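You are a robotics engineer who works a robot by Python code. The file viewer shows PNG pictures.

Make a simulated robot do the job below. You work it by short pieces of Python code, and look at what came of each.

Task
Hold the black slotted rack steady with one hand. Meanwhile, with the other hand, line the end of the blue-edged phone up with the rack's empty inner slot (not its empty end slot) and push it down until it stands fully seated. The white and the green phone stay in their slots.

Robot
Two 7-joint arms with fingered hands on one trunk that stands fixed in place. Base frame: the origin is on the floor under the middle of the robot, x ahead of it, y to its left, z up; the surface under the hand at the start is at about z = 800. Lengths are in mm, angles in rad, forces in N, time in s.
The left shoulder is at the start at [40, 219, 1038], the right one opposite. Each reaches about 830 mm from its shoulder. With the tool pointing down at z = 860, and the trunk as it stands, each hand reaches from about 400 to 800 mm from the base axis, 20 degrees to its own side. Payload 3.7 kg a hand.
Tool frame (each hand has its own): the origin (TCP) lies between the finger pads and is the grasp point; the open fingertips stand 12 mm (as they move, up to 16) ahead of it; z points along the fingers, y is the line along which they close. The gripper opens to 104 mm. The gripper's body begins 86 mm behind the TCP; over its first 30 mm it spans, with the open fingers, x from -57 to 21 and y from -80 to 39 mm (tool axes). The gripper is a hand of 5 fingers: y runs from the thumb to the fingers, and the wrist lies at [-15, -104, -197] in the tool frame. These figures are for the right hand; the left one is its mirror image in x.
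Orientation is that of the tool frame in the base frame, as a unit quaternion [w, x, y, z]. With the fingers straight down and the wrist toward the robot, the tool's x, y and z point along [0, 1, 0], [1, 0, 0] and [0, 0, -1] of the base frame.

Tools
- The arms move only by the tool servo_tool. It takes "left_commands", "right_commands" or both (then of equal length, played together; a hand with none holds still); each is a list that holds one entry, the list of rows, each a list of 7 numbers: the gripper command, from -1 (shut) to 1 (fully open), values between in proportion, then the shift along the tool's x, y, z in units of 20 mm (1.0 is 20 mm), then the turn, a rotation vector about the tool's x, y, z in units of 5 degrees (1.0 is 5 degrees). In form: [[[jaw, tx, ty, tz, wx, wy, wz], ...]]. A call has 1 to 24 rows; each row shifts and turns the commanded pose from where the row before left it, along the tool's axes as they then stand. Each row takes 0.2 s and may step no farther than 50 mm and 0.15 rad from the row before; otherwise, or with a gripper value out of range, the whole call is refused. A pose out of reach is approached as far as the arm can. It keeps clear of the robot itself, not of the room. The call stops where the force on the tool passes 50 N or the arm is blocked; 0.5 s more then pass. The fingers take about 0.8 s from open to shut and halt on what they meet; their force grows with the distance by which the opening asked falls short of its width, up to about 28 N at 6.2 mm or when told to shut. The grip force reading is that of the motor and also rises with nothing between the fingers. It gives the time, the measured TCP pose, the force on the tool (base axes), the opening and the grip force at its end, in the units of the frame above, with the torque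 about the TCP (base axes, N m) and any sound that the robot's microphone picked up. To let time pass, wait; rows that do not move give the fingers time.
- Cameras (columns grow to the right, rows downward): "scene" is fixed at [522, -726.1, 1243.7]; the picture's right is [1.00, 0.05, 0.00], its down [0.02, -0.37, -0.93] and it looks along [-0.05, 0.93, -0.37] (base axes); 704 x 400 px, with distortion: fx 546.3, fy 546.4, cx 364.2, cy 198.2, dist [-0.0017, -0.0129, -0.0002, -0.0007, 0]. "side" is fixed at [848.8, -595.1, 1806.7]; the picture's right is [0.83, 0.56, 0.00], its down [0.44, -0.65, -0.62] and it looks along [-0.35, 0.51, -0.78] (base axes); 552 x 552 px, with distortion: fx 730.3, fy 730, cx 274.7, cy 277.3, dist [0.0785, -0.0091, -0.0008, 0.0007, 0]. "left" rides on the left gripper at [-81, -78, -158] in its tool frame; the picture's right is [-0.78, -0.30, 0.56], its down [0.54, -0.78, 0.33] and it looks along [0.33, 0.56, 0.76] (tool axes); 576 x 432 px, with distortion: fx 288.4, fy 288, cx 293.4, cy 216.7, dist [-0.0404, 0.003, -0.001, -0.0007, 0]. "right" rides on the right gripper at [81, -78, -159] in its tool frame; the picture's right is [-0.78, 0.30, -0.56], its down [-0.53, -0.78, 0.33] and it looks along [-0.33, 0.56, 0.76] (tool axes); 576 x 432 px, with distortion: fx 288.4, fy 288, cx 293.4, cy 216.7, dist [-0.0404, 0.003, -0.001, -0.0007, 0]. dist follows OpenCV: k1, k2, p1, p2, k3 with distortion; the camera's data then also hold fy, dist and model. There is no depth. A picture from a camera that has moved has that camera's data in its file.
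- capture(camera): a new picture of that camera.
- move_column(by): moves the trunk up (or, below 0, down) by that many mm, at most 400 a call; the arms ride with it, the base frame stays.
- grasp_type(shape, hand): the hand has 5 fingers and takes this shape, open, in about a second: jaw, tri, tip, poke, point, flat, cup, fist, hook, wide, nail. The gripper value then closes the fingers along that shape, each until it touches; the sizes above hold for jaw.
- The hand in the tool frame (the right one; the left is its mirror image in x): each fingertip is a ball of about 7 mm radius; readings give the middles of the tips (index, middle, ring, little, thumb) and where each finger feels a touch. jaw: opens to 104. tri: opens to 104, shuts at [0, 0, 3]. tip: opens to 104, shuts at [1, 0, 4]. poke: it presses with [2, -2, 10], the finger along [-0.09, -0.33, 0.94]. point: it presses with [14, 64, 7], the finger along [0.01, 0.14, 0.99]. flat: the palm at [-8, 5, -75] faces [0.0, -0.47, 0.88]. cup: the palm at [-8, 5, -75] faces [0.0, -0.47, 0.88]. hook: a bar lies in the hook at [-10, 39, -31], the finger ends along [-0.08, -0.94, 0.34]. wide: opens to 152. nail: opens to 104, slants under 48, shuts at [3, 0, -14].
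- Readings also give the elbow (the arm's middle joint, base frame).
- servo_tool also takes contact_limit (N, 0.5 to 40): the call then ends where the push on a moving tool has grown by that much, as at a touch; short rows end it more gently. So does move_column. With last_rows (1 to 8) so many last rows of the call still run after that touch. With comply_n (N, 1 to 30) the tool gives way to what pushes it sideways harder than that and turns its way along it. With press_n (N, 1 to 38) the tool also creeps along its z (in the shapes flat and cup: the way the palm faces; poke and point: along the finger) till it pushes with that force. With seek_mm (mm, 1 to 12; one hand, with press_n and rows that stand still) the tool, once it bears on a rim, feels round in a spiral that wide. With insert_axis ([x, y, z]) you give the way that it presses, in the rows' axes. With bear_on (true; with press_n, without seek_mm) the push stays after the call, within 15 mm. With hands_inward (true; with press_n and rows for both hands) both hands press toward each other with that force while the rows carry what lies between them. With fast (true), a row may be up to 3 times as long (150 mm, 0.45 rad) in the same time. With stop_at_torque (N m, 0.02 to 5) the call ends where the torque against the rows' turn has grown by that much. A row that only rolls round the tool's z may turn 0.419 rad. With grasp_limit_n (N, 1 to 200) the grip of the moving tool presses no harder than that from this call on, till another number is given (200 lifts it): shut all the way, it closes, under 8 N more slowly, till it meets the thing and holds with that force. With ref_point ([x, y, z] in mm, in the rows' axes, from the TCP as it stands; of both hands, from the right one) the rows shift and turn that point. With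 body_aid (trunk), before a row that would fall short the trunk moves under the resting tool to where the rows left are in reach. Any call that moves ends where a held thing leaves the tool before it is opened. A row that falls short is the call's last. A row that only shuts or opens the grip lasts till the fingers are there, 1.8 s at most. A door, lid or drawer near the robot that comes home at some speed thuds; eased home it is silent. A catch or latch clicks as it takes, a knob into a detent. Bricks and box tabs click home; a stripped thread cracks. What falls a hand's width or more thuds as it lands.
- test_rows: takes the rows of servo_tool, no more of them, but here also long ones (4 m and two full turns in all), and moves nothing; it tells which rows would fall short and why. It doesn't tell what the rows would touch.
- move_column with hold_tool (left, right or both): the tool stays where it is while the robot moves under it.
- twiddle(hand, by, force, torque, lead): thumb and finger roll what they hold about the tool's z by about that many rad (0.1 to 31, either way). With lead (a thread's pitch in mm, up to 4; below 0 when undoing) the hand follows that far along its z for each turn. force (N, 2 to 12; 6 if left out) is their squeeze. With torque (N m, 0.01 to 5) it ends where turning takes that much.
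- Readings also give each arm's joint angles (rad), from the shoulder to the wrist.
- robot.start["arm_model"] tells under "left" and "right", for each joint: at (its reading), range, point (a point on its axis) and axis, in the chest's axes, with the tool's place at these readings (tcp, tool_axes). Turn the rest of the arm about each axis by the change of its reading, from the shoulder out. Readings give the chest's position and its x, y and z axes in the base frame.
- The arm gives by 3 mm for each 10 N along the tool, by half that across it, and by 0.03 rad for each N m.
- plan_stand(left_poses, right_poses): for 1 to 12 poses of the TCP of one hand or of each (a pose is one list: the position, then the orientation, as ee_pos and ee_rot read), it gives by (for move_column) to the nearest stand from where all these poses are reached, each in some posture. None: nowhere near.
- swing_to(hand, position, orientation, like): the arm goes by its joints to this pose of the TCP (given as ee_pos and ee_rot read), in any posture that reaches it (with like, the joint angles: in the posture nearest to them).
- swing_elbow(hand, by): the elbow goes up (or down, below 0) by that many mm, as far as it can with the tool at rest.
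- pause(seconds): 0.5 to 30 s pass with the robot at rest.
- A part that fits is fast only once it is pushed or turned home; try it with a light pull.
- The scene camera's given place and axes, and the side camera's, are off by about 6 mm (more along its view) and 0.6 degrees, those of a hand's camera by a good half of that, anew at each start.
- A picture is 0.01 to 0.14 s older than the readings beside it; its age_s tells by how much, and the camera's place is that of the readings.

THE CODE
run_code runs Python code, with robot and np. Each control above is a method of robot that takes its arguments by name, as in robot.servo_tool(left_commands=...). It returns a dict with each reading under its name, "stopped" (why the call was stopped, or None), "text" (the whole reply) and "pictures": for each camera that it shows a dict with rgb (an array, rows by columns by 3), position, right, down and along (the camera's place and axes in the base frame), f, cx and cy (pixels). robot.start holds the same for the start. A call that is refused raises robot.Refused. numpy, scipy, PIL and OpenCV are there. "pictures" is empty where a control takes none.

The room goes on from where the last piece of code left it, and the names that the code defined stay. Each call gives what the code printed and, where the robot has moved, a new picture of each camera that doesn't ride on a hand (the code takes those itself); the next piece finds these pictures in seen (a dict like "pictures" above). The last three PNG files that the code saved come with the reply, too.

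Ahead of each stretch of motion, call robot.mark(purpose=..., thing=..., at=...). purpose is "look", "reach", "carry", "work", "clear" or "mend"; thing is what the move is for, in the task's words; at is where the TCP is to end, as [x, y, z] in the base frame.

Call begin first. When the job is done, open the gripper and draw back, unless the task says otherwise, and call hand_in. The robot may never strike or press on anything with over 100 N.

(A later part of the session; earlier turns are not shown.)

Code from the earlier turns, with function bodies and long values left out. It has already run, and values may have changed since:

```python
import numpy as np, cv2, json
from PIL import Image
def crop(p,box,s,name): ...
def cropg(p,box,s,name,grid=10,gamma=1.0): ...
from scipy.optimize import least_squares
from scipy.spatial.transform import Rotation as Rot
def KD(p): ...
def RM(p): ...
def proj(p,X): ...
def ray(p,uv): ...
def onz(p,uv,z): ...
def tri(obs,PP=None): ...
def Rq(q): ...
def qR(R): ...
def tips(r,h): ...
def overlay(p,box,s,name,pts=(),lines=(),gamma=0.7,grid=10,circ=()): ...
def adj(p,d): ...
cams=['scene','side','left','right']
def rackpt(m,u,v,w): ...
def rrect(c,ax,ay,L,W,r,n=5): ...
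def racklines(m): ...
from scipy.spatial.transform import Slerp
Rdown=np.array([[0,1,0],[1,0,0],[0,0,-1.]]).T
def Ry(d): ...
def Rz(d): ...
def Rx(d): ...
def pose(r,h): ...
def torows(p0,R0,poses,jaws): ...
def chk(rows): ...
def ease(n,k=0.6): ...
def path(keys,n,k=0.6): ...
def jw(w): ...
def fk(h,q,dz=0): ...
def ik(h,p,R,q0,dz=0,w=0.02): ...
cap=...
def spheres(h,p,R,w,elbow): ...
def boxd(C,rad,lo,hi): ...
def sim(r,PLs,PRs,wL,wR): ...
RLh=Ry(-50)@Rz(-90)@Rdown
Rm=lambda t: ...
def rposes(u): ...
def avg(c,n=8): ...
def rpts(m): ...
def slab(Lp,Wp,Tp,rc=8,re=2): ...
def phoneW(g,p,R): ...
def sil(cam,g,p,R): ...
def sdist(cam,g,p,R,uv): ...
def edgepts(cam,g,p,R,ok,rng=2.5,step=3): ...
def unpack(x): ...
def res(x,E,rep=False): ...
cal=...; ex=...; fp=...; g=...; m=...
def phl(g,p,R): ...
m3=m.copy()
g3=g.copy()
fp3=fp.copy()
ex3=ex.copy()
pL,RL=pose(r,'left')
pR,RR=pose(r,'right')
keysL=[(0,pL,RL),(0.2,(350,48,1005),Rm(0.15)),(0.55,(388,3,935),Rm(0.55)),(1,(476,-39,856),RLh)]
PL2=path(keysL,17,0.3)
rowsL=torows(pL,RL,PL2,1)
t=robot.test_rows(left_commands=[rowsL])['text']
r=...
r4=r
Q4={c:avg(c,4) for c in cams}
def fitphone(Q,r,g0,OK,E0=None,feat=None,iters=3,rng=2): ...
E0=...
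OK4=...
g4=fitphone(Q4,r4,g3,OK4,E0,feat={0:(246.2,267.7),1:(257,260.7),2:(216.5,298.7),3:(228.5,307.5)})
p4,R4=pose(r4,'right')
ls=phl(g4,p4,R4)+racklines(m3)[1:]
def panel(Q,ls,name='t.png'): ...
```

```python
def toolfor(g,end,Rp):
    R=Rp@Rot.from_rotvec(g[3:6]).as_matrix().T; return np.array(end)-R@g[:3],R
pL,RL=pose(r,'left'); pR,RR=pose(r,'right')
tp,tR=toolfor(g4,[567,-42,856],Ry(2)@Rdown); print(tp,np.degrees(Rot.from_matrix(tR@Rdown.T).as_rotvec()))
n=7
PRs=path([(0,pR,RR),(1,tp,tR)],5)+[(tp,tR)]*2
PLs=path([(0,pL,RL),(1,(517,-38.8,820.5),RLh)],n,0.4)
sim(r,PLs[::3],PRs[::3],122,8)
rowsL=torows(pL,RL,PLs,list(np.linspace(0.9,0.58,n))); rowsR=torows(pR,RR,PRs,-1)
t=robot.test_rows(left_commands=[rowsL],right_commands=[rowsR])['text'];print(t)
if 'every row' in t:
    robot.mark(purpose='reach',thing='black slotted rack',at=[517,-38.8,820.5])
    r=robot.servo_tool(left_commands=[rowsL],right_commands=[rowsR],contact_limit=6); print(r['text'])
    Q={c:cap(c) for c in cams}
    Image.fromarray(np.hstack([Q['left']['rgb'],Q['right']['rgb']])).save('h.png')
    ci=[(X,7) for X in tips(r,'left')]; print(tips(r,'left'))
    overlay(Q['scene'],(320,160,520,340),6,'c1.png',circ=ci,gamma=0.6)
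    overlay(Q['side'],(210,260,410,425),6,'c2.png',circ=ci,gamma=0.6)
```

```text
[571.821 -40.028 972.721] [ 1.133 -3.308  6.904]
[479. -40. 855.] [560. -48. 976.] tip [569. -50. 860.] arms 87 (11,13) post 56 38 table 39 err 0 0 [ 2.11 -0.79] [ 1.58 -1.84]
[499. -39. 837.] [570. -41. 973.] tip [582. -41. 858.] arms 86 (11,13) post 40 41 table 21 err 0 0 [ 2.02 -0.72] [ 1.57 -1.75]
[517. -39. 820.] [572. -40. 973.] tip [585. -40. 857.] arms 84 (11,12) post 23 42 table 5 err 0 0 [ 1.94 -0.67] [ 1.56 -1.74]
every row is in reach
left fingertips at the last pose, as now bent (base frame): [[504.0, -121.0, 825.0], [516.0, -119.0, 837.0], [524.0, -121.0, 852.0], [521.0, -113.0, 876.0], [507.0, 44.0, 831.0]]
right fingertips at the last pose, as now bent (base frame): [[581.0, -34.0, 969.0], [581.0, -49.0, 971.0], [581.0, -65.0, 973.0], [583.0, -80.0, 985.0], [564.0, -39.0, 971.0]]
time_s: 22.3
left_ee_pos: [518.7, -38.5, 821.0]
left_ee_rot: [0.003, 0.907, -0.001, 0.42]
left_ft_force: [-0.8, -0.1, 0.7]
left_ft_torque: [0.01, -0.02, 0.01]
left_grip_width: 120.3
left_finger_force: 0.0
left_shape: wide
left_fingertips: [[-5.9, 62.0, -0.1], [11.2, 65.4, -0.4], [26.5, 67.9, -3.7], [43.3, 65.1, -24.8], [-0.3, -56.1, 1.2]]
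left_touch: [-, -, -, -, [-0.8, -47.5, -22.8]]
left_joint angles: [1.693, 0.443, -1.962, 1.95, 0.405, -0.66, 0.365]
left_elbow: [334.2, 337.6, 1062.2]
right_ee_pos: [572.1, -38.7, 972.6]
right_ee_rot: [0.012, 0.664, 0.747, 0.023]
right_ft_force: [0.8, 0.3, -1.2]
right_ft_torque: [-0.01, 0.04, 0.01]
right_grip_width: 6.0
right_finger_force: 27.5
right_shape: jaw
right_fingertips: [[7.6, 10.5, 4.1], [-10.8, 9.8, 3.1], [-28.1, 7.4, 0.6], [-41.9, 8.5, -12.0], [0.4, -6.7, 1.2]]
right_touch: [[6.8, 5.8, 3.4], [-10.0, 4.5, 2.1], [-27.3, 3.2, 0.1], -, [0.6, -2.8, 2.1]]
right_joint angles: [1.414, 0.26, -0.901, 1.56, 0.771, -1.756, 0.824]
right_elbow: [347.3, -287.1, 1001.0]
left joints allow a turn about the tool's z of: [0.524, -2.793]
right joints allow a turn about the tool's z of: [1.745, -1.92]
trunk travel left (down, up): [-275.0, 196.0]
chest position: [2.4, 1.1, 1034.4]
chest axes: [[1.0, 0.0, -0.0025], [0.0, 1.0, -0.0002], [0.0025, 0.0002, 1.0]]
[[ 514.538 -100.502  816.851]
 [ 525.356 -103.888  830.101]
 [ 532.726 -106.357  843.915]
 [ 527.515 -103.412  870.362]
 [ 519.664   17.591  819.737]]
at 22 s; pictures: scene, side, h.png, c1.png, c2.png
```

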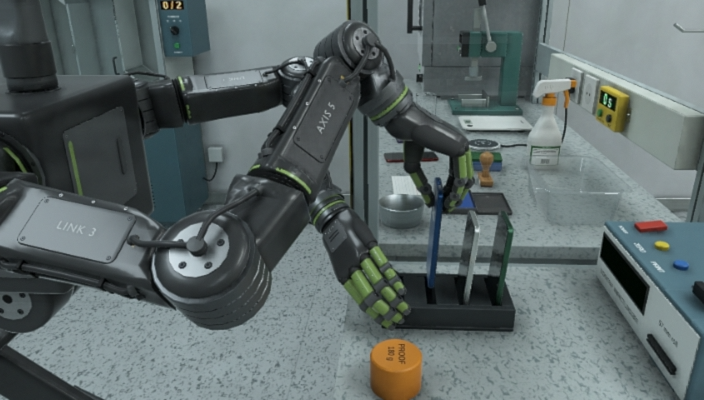

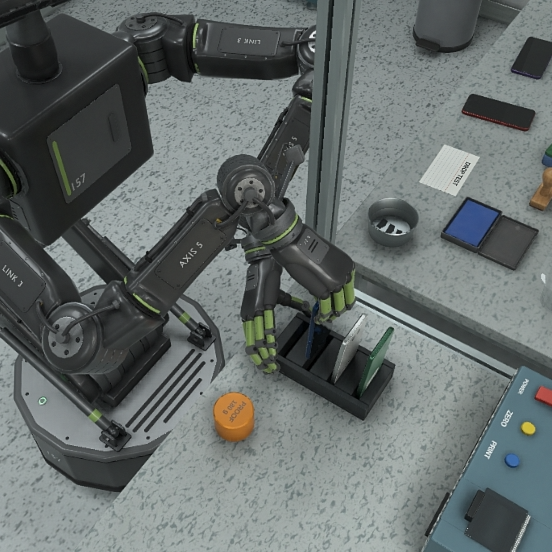

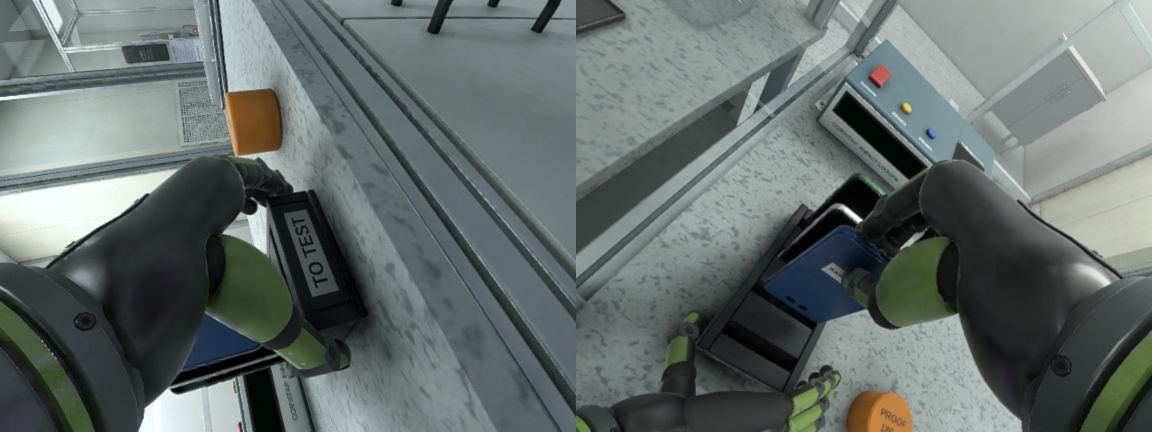

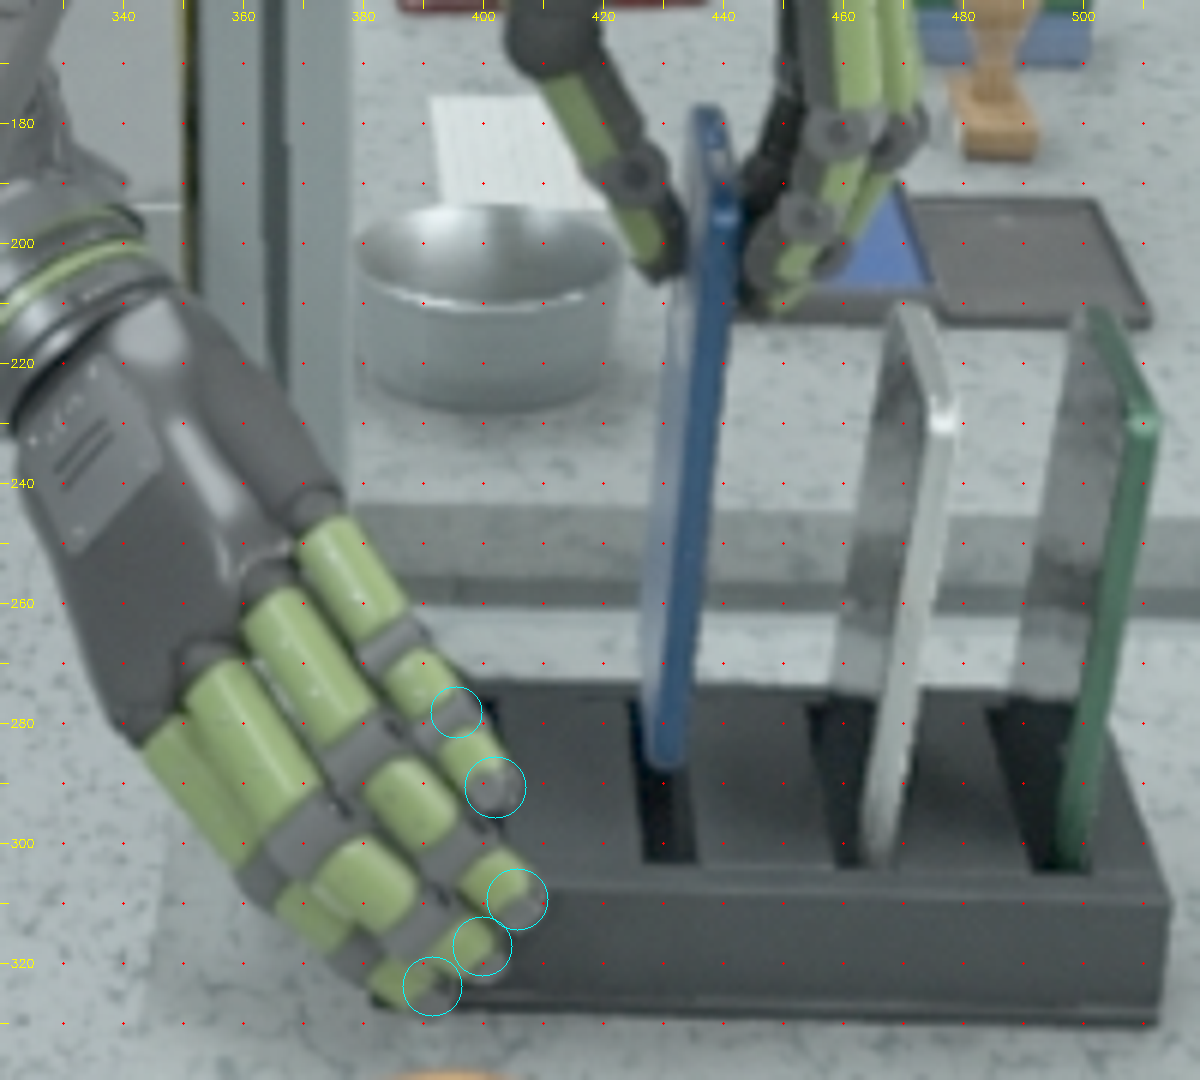

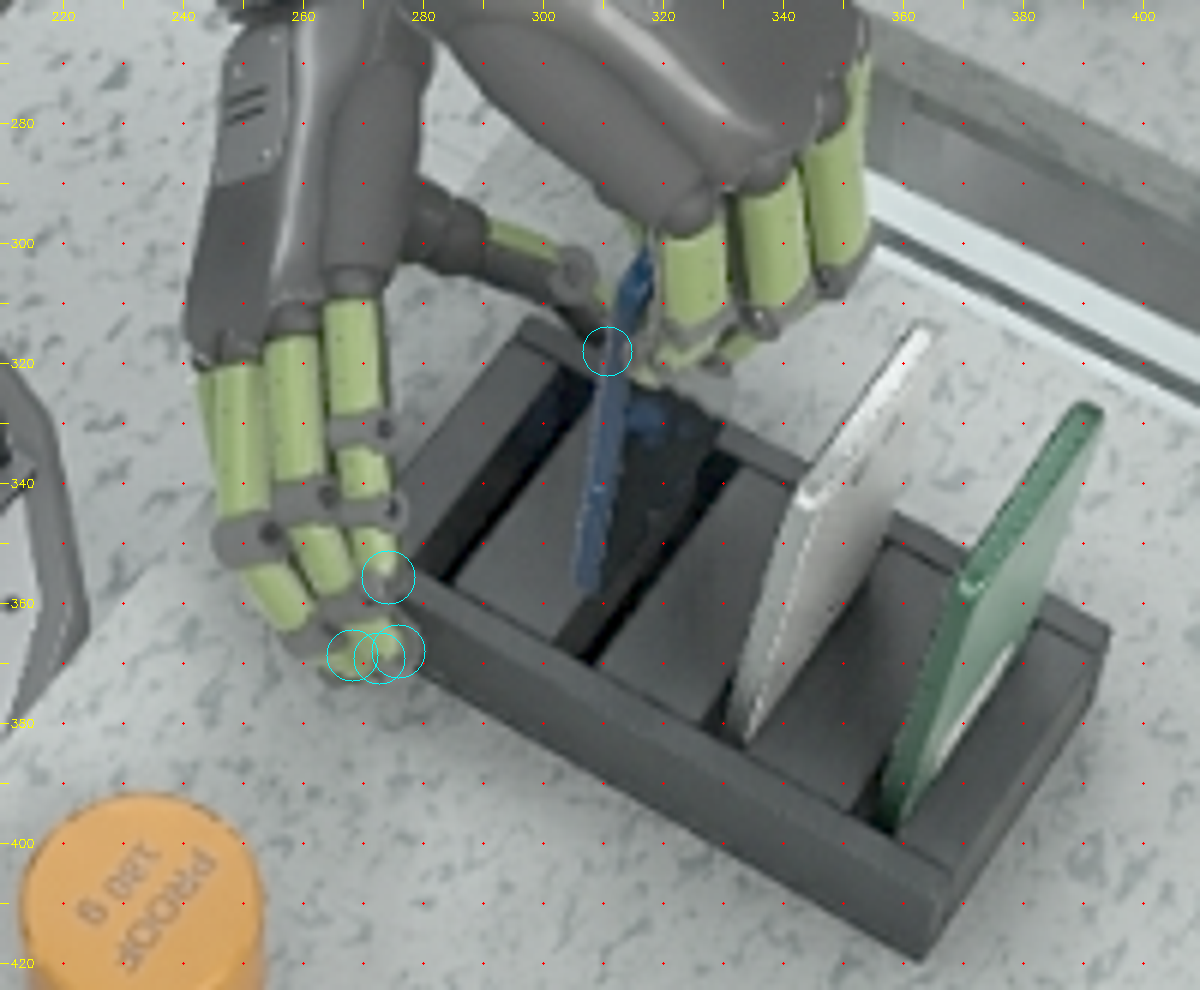

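```python
r5=r
pL,RL=pose(r,'left')
PLs=[(pL+[0,d,0],RL) for d in (1,2,2.5,2.5,2.5,2.5,2.5)]
ww=[113,106,99,92,84,78,78]
robot.mark(purpose='work',thing='black slotted rack',at=[float(v) for v in PLs[-1][0]])
r=robot.servo_tool(left_commands=[torows(pL,RL,PLs,[w/76-1 for w in ww])],grasp_limit_n=20); print(r['text'])
Q={c:avg(c,4) for c in cams}
ci=[(X,7) for X in tips(r,'left')]; print(tips(r,'left'))
overlay(Q['scene'],(350,160,520,340),6,'c1.png',circ=ci,gamma=0.55)
overlay(Q['side'],(240,280,410,425),7,'c2.png',circ=ci,gamma=0.55)
overlay(Q['right'],(90,195,330,420),5,'c3.png',circ=ci,gamma=0.45)
```

```text
time_s: 24.4
left_ee_pos: [517.0, -36.6, 821.5]
left_ee_rot: [0.006, 0.908, 0.0, 0.42]
left_ft_force: [-2.2, -0.7, 1.1]
left_mean force: [-1.89, -0.02, 1.63]
left_ft_torque: [-0.11, -0.01, -0.04]
left_grip_width: 97.1
left_finger_force: 19.9
left_shape: wide
left_fingertips: [[-6.3, 59.4, 1.2], [11.8, 55.4, 3.5], [26.7, 49.4, -0.5], [42.0, 49.6, -15.8], [0.2, -53.8, 3.8]]
left_touch: [[-6.6, 50.9, -14.6], [10.6, 51.4, 4.2], -, -, [0.2, -44.5, -21.7]]
left_joint angles: [1.691, 0.454, -1.96, 1.957, 0.401, -0.653, 0.365]
left_elbow: [332.8, 343.2, 1062.9]
right_ee_pos: [571.9, -38.9, 972.6]
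right_ee_rot: [0.012, 0.664, 0.747, 0.025]
right_ft_force: [-0.1, -0.6, -2.9]
right_mean force: [-0.21, -0.03, -1.9]
right_ft_torque: [0.04, 0.0, 0.05]
right_grip_width: 5.9
right_finger_force: 28.2
right_shape: jaw
right_fingertips: [[9.1, 10.4, 3.5], [-10.6, 9.9, 3.2], [-27.7, 8.4, 1.6], [-41.9, 8.5, -12.0], [0.4, -6.7, 1.2]]
right_touch: [[8.2, 5.4, 2.6], [-11.3, 5.7, 2.0], [-27.2, 4.0, 1.3], -, [1.4, -3.4, 2.3]]
right_joint angles: [1.414, 0.26, -0.901, 1.559, 0.771, -1.756, 0.824]
right_elbow: [347.3, -287.1, 1001.0]
left joints allow a turn about the tool's z of: [0.524, -2.793]
trunk travel left (down, up): [-275.0, 196.0]
chest position: [1.5, 0.2, 1035.0]
chest axes: [[1.0, -0.0001, -0.0019], [0.0001, 1.0, 0.0], [0.0019, 0.0, 1.0]]
[[513.536 -96.041 816.569]
 [527.029 -91.975 828.829]
 [533.659 -85.857 842.708]
 [531.906 -85.813 864.275]
 [520.296  17.156 818.606]]
at 24 s; pictures: scene, side, c1.png, c2.png, c3.png
```

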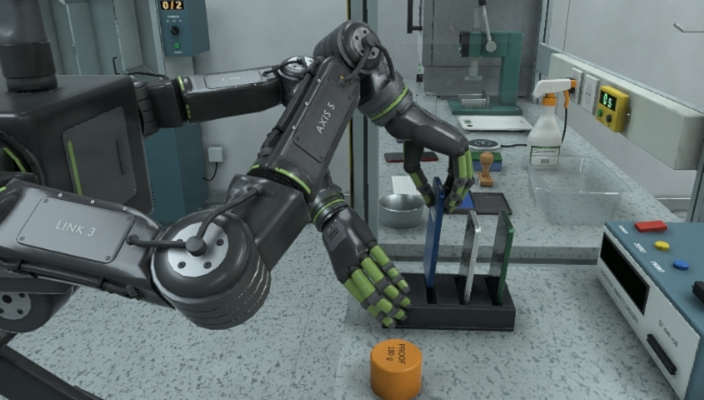

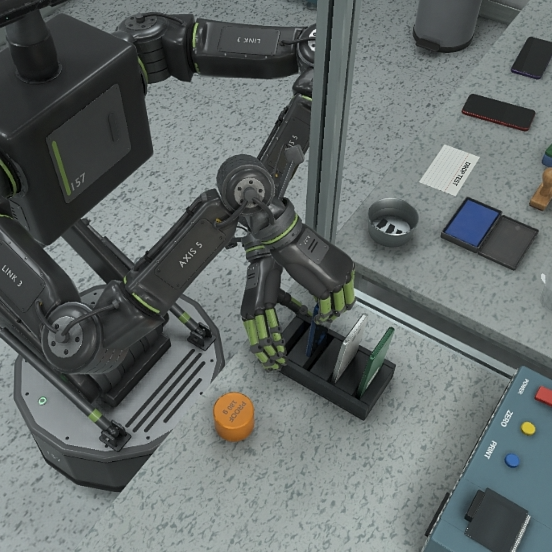

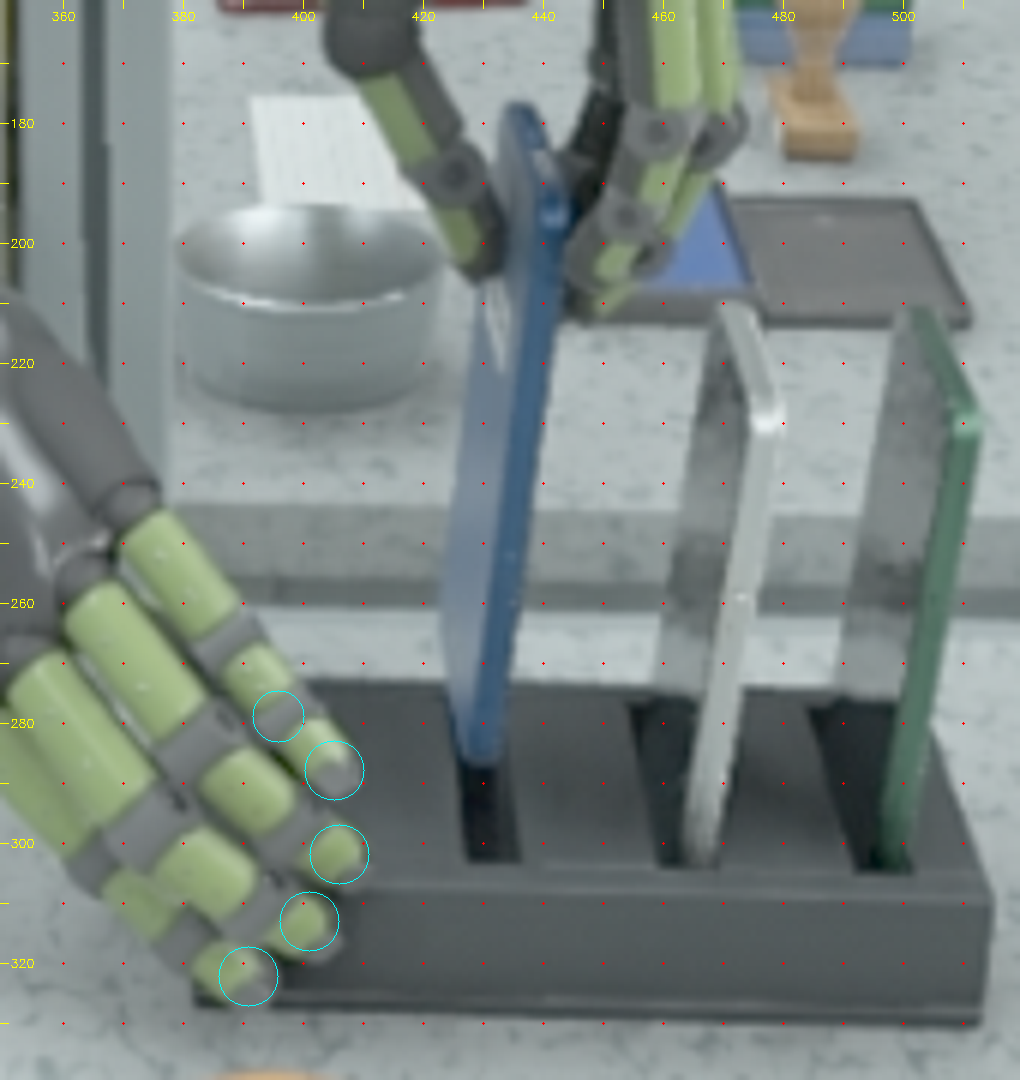

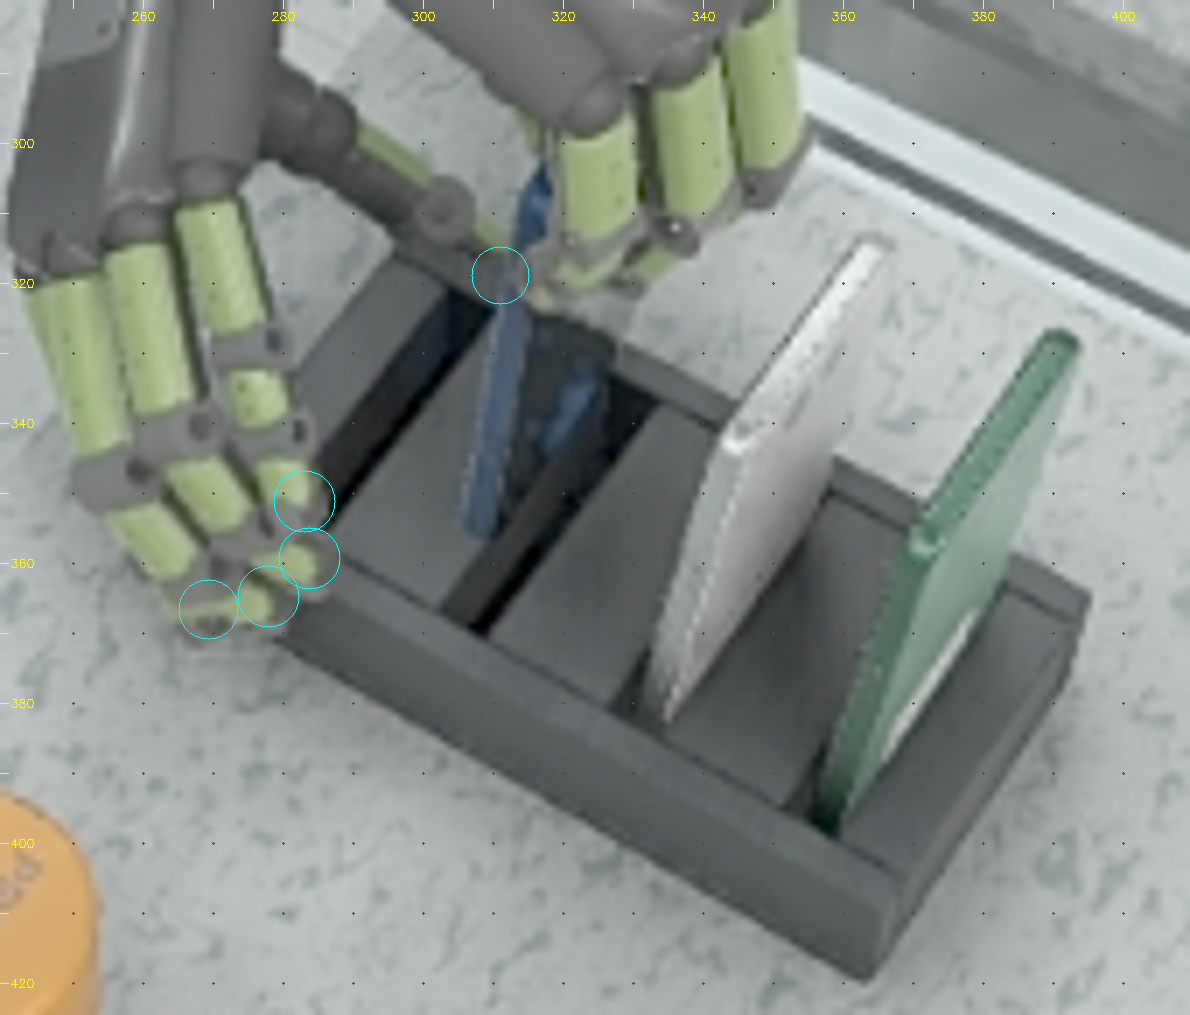

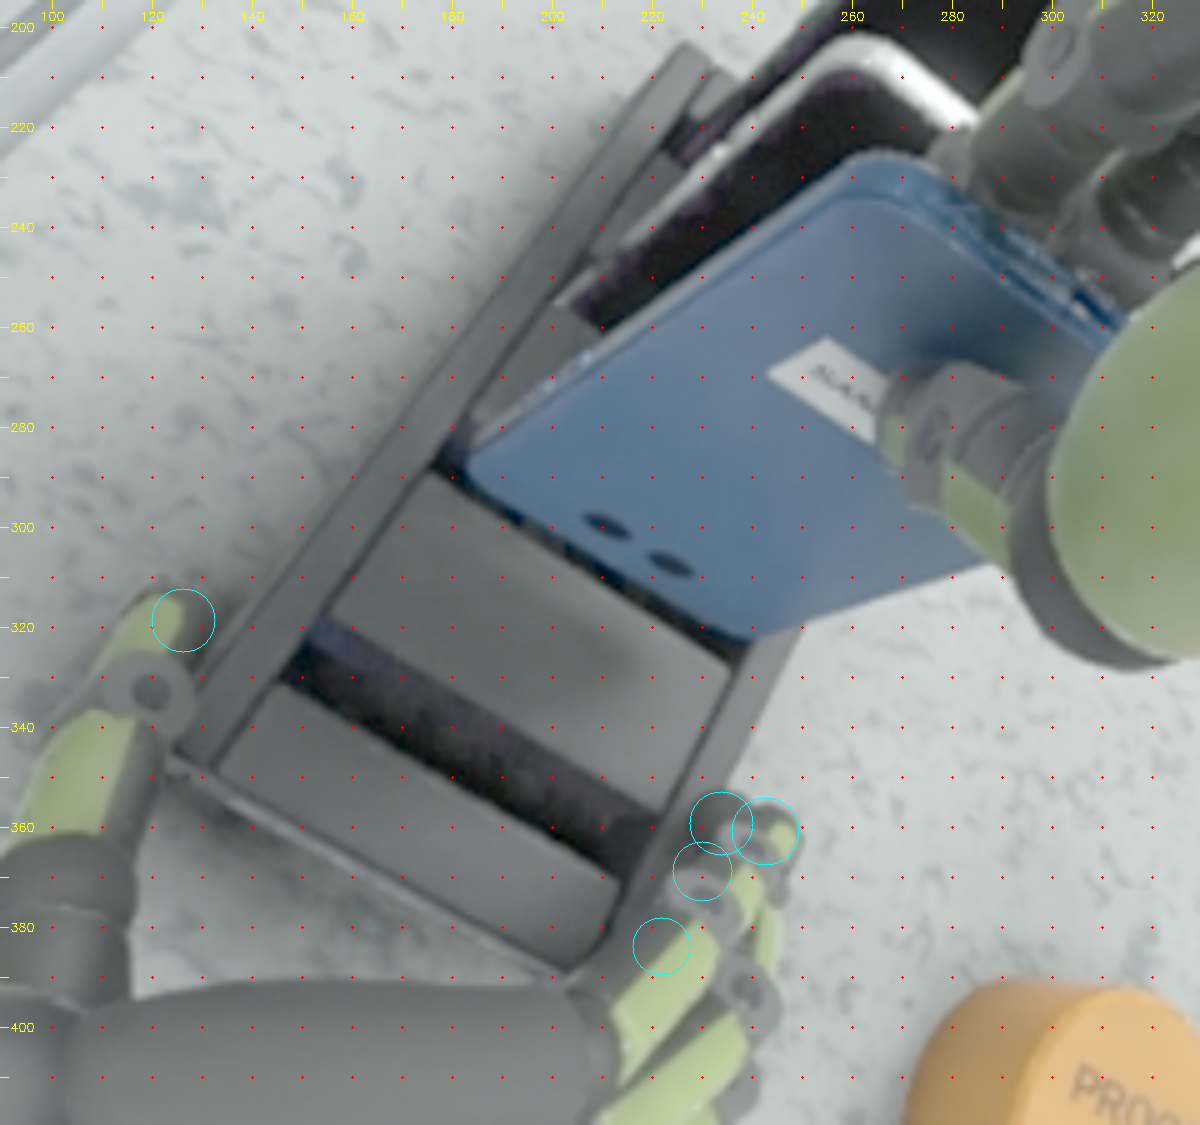

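```python
r6=r;Q6=Q
O6={'right':{'NLt':(123.8,344),'NLi':(131.3,348.3),'FLt':(226.3,203),'FLi':(231.5,208),'s0nL':(145.3,331),'s0fL':(155,317.3),'s0n':(213.7,370.7),'s0f':(221.7,357.3),'s1nL':(175,288.3),'s1n':(235.7,329)},
'scene':{'s1n':(427.2,303),'s1f':(436.3,303.3),'s2nL':(453.7,276.7),'s2n':(459.2,304),'NRb':(381.8,327),'FRb':(512.7,330.7),'FRt':(515,309.5),'s3n':(492,305)},
'side':{'s1fL':(333.7,337),'s1n':(302.3,366),'s1f':(309,370),'FRb':(363.2,420),'FLt':(395.2,364.3),'s2n':(326.6,380.3),'s3n':(351.4,394.7)}}
def fitrack(Q,O,m0):
    def f(v):
        mm=m0.copy(); mm[[0,1,3]]+=v[:3]; rp=rpts(mm); out=list(v[3:6]/0.8)+list(v[6:9]/0.002)
        for c,o in O.items():
            cam=adj(Q[c],v[3:9]) if c=='right' else Q[c]
            out+=list(((proj(cam,[rp[k] for k in o])-np.array(list(o.values())))/0.5).ravel())
        return np.array(out)
    s=least_squares(f,np.zeros(9),loss='soft_l1',x_scale=[1,1,.01,1,1,1,.01,.01,.01]); mm=m0.copy(); mm[[0,1,3]]+=s.x[:3]
    print(s.x,np.sqrt((s.fun**2).mean())); return mm,s.x[3:9]
m6,d6=fitrack(Q6,O6,m3); Q6c=dict(Q6); Q6c['right']=adj(Q6['right'],d6)
slot=rackpt(m6,m6[8]+m6[9],0,m6[6]); print('slot',slot,np.degrees(m6[3]))
E0={'right':np.array([(200,302),(225,317),(260,316),(285,308),(212,262),(240,239),(266,224.3),(300,244.5)]),
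'scene':np.array([(441,220),(427.7,220),(434.5,275),(423,265),(429.5,286.7),(436,176.5)]),
'side':np.array([(309,330),(306,350),(315,348),(323,337)])}
OK6={'right':lambda c:(c[0]<272) or (c[0]<286 and c[1]>300),'scene':lambda c:c[1]>216 or c[1]<184,'side':lambda c:c[1]>326 and c[0]<313}
g6=fitphone(Q6c,r6,g4,OK6,E0,feat={0:(242.7,269.2),1:(254.8,261.8),2:(211,299.7),3:(223.6,307.6)})
p6,R6=pose(r6,'right')
def panel(Q,ls,name='t.png'):
    a=overlay(Q['right'],(115,200,315,375),4,name,lines=ls,grid=0,gamma=.5); b=overlay(Q['left'],(180,215,315,390),4,name,lines=ls,grid=0,gamma=.5)
    c=overlay(Q['scene'],(370,170,505,310),5,name,lines=ls,grid=0,gamma=.5); d=overlay(Q['side'],(255,285,388,425),5,name,lines=ls,grid=0,gamma=.5)
    Image.fromarray(np.vstack([np.hstack([a,b]),np.hstack([c,d])])).save(name)
panel(Q6c,phl(g6,p6,R6)+racklines(m6)[1:])
```

```text
[ 0.589  0.72  -0.001  0.833 -0.103 -0.12  -0.    -0.002 -0.   ] 0.8564867020439707
slot [568.622 -39.9   835.662] 0.008229087655725031
right 74 -0.12 0.4
scene 52 -0.17 0.34
side 12 -0.21 0.87
g [  0.514 -13.721 117.999   0.118   0.017   0.067 142.891  68.83    8.368] end [564.267 -37.463 854.059] rotvec deg [1.719 3.866 2.987]
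at 24 s; pictures: t.png
```

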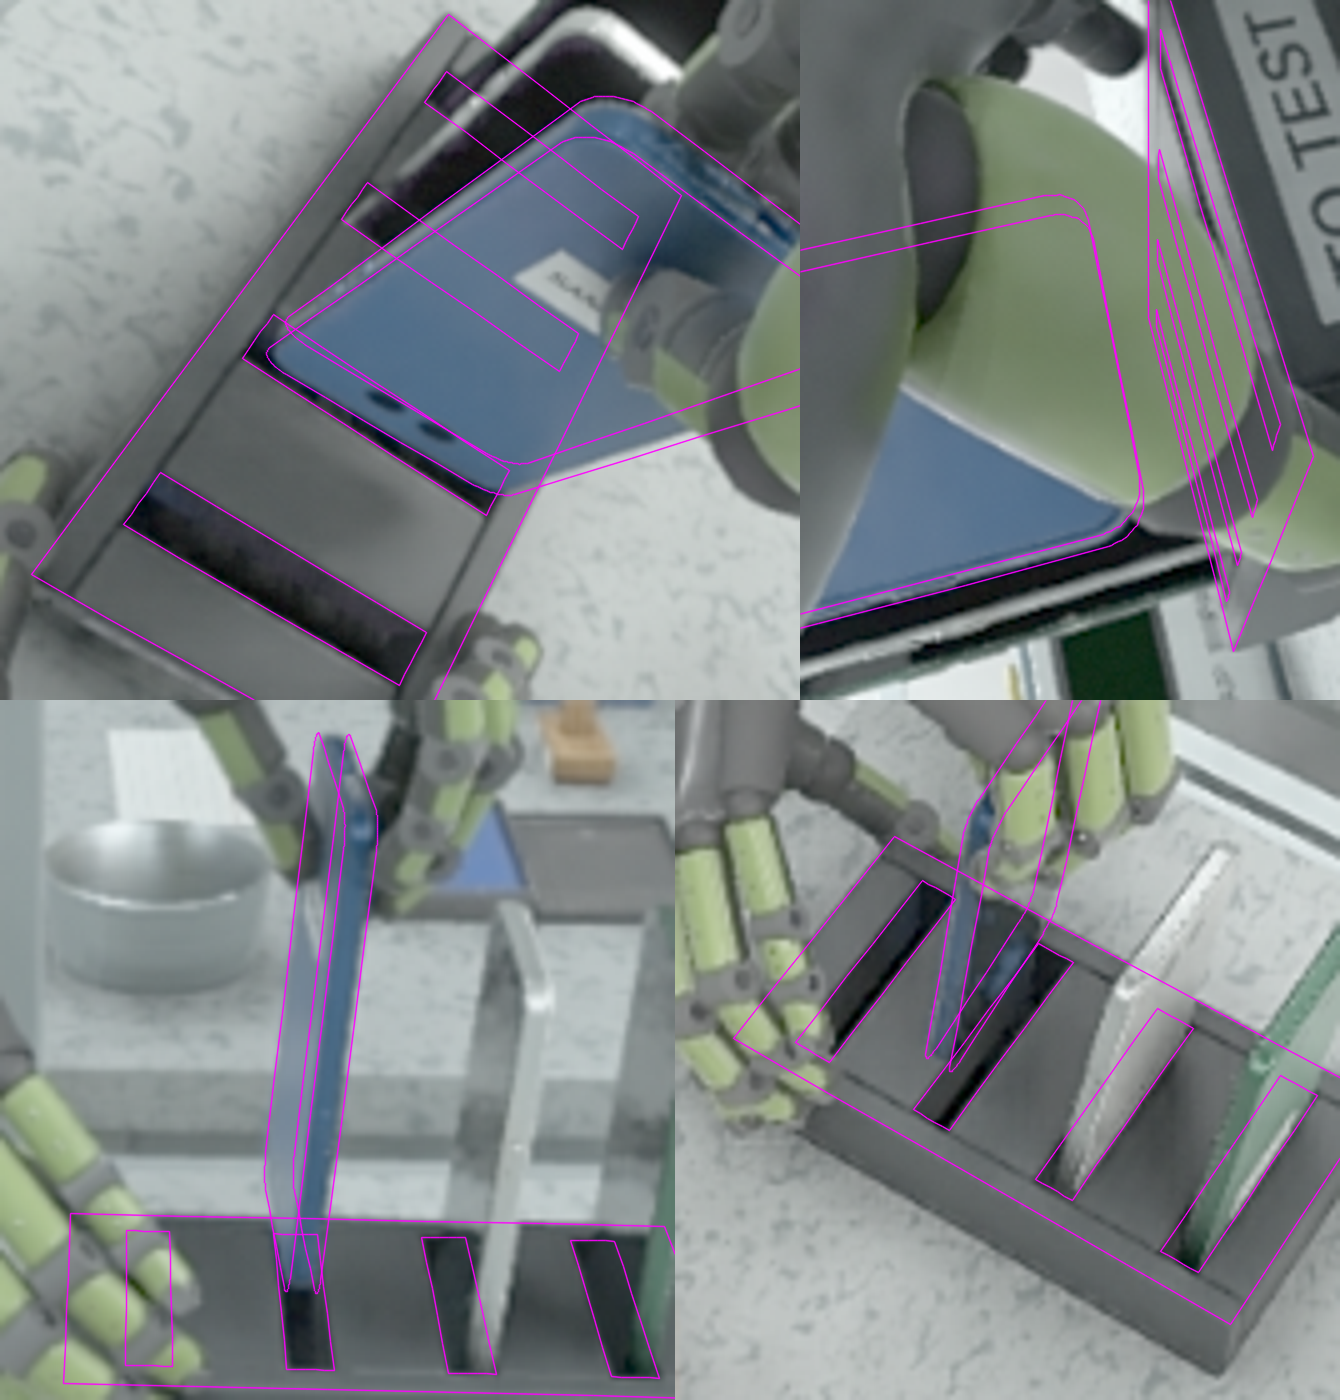

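```python
pR,RR=pose(r,'right')
tp,tR=toolfor(g6,[slot[0],slot[1],840.5],Rz(-0.5)@Rdown); print(tp,np.degrees(Rot.from_matrix(tR@Rdown.T).as_rotvec()))
PRs=path([(0,pR,RR),(1,tp,tR)],3)
robot.mark(purpose='carry',thing='blue-edged phone',at=[float(v) for v in tp.round(1)])
r=robot.servo_tool(right_commands=[torows(pR,RR,PRs,-1)],contact_limit=5); print(r['text'])
Q={c:avg(c,3) for c in cams}
p,R=pose(r,'right')
ls=phl(g6,p,R)+racklines(m6)[1:]
overlay(Q['right'],(100,195,330,400),5,'c3.png',gamma=0.45)
overlay(Q['scene'],(400,175,490,315),7,'c1.png',gamma=0.55)
panel(Q,ls)
```

```text
[568.273 -37.961 959.278] [-0.998 -6.779  3.324]
time_s: 25.7
left_ee_pos: [517.0, -36.6, 821.6]
left_ee_rot: [0.006, 0.908, 0.0, 0.42]
left_ft_force: [-3.3, -0.8, 1.3]
left_ft_torque: [-0.15, 0.04, -0.03]
left_grip_width: 97.0
left_finger_force: 20.1
left_shape: wide
left_fingertips: [[-6.9, 59.4, 1.6], [11.8, 55.4, 3.5], [26.7, 49.4, -0.5], [42.0, 49.6, -15.8], [0.2, -53.8, 3.8]]
left_touch: [[-5.4, 50.6, -13.9], [11.2, 51.1, 4.4], -, -, [-0.6, -45.5, -20.7]]
left_joint angles: [1.691, 0.454, -1.96, 1.957, 0.401, -0.653, 0.365]
left_elbow: [329.2, 341.8, 1064.8]
right_ee_pos: [568.3, -37.1, 957.8]
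right_ee_rot: [0.049, 0.683, 0.728, 0.037]
right_ft_force: [-0.6, -0.2, -1.9]
right_ft_torque: [0.04, -0.01, -0.01]
right_grip_width: 6.0
right_finger_force: 27.5
right_shape: jaw
right_fingertips: [[7.0, 9.9, 3.9], [-11.2, 9.3, 2.8], [-28.1, 7.2, 0.7], [-41.9, 8.5, -12.0], [1.9, -7.0, 2.8]]
right_touch: [[7.9, 6.2, 3.1], [-10.1, 4.1, 1.5], [-27.1, 2.0, -0.3], -, [1.4, -3.3, 1.8]]
right_joint angles: [1.381, 0.271, -0.949, 1.648, 0.672, -1.765, 0.909]
right_elbow: [345.8, -288.2, 986.7]
right joints allow a turn about the tool's z of: [1.92, -2.269]
trunk travel left (down, up): [-275.0, 196.0]
chest position: [1.5, 0.2, 1034.9]
chest axes: [[1.0, 0.0, -0.0019], [0.0, 1.0, 0.0], [0.0019, 0.0, 1.0]]
at 26 s; pictures: scene, side, c3.png, c1.png, t.png
```

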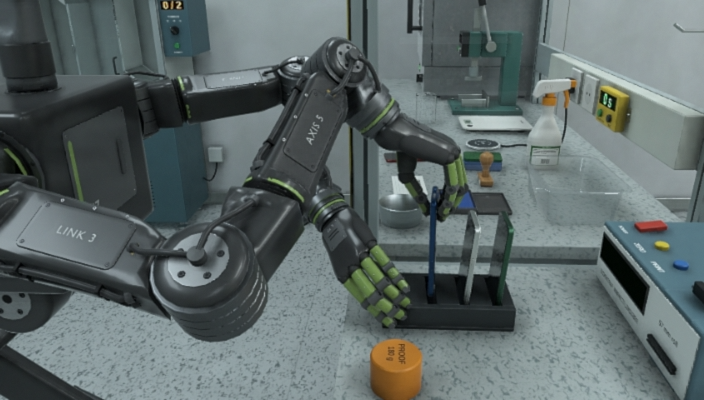

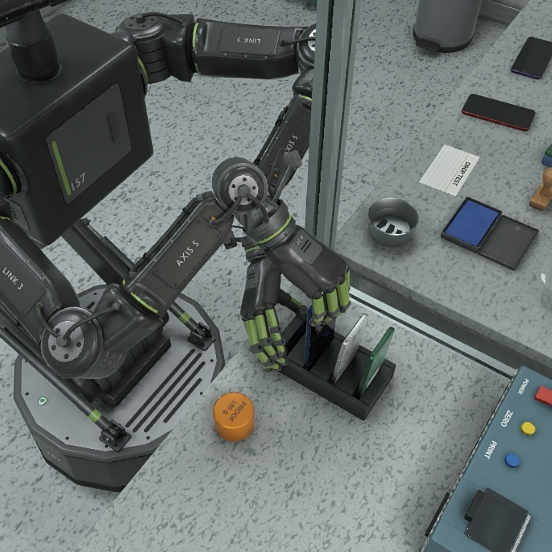

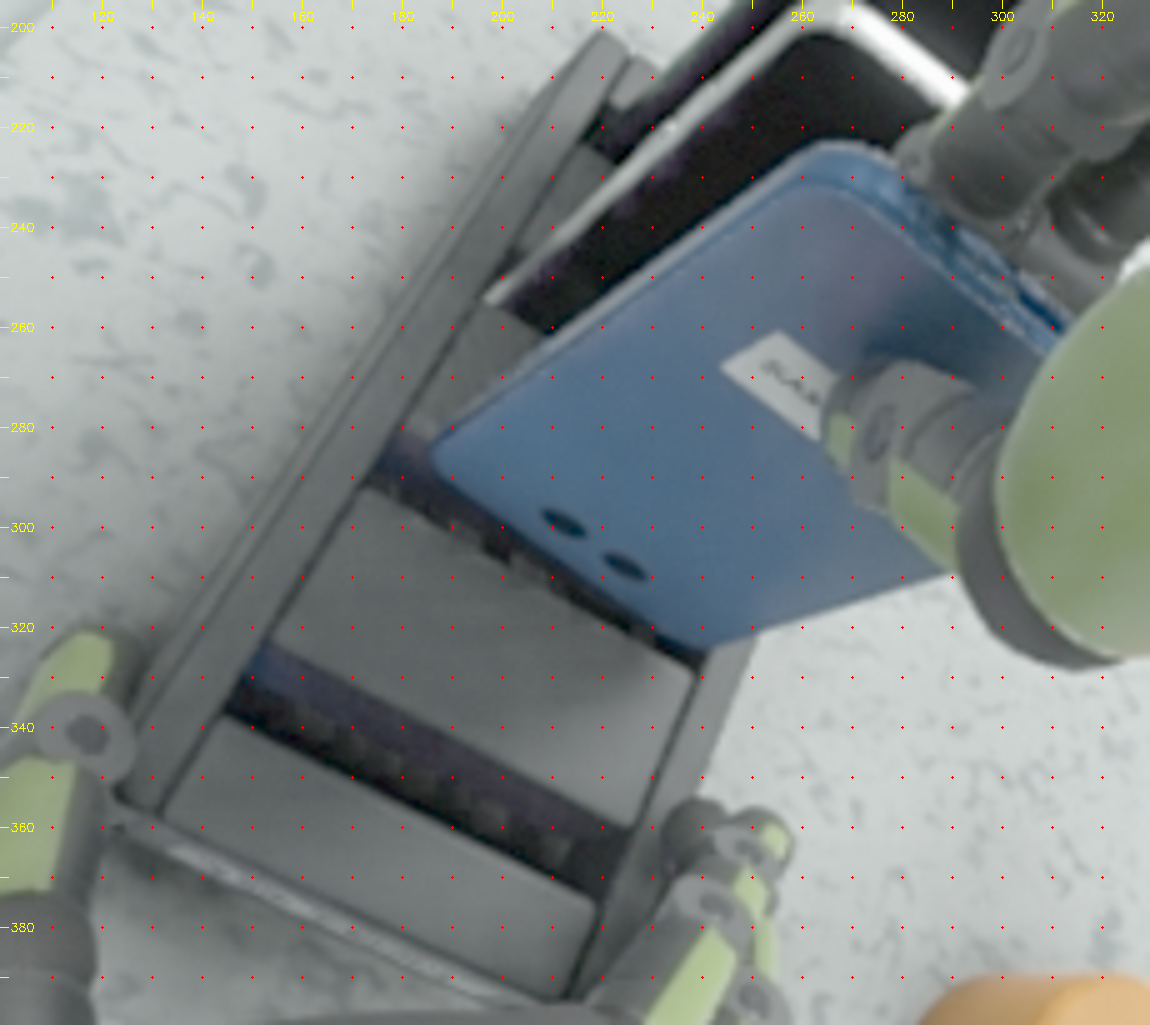

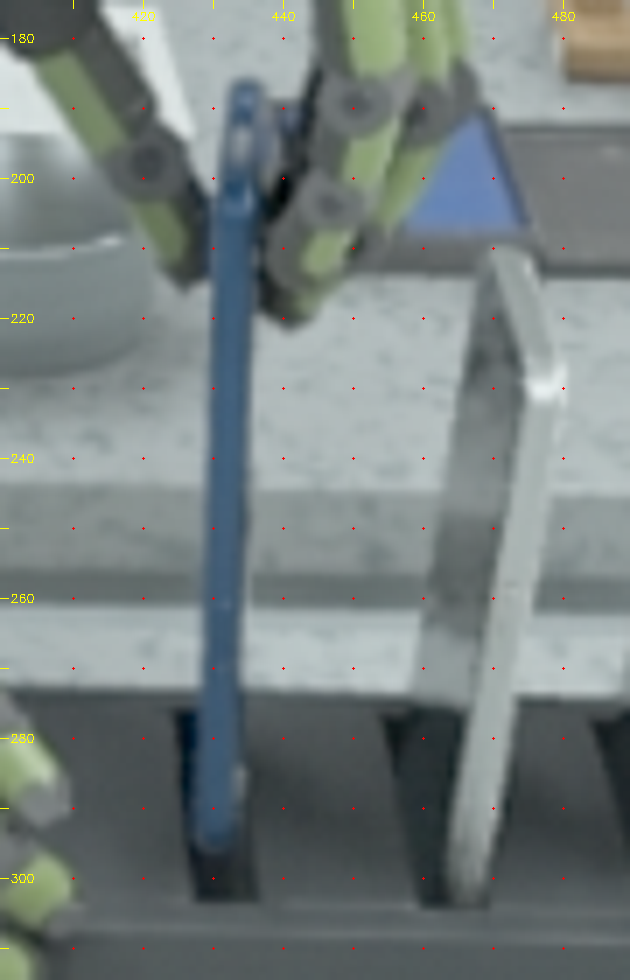

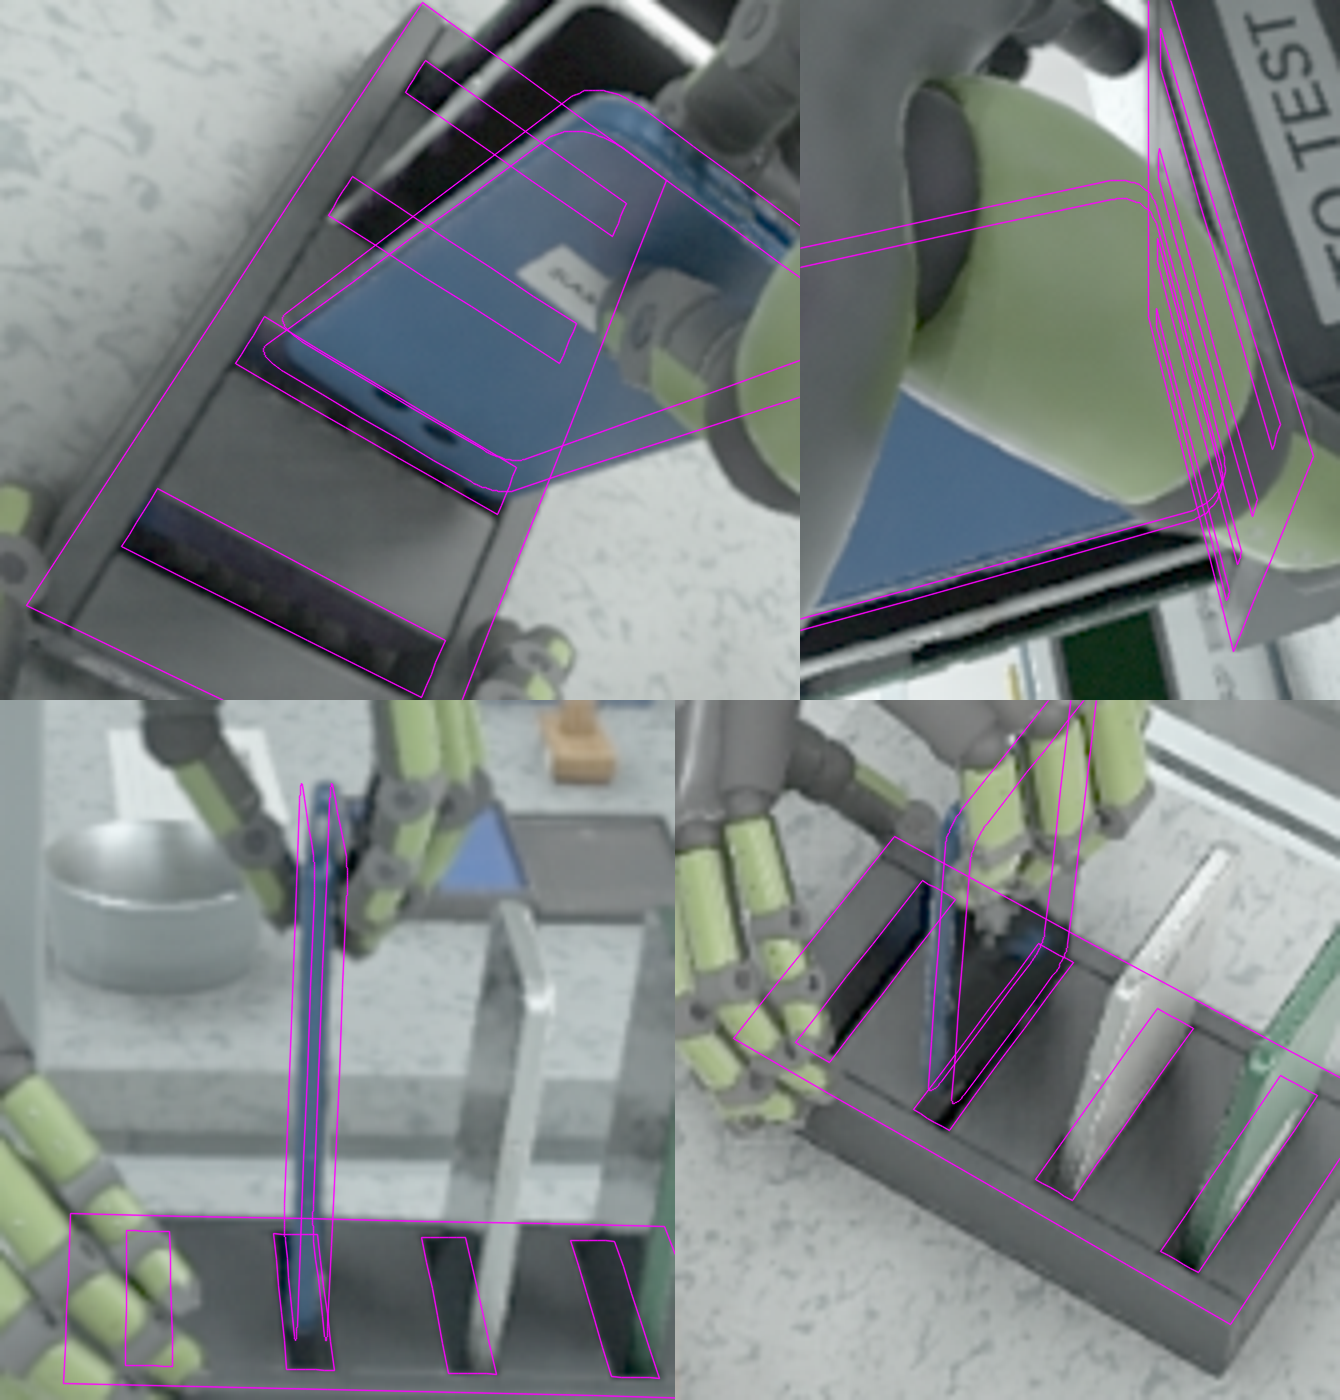

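```python
r7=r;Q7=Q
O7={'right':{'NLt':(122.5,353),'NLi':(131.5,357),'FLt':(219.8,200.5),'FLi':(226,205.7),'s0nL':(143.7,337.3),'s0fL':(153.3,322),'s0n':(219,376),'s0f':(226.5,360.5),'s1nL':(171.7,291.7),'s1n':(239,330.3),'NRi':(212.5,394.3)},'scene':O6['scene'],'side':O6['side']}
m7,d7=fitrack(Q7,O7,m3); Q7c=dict(Q7); Q7c['right']=adj(Q7['right'],d7)
slot=rackpt(m7,m7[8]+m7[9],0,m7[6]); print('slot',slot,np.degrees(m7[3]))
E0={'right':np.array([(200,299.5),(225,317),(260,318.5),(285,310.3),(212,260),(240,238),(266,222.7),(300,245)]),
'scene':np.array([(435.2,230),(429.3,230),(433.7,270),(428.2,270),(430,296),(434.5,185.7)]),
'side':np.array([(305,335),(304,355)])}
OK7={'right':lambda c:(c[0]<272) or (c[0]<286 and c[1]>300),'scene':lambda c:(c[1]>224 and c[1]<272) or c[1]<190 or c[1]>290,'side':lambda c:c[1]>326 and c[0]<307}
g7=fitphone(Q7c,r7,g6,OK7,E0,feat={0:(243.6,268.2),1:(255,260.5),2:(212.2,299.2),3:(224.5,307.8)})
p7,R7=pose(r7,'right')
panel(Q7c,phl(g7,p7,R7)+racklines(m7)[1:])
```

```text
[ 0.557  0.634 -0.001  0.085 -0.438  0.472 -0.001 -0.    -0.001] 1.05060659979054
slot [568.59  -39.964 835.662] 0.026532445457115472
right 73 -0.14 0.43
scene 40 -0.16 0.49
side 10 0.21 0.78
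g [ -1.651 -12.672 116.694   0.106   0.004   0.142 142.891  68.83    8.368] end [570.071 -41.088 840.489] rotvec deg [-0.423 -0.932 -4.509]
at 26 s; pictures: t.png
```

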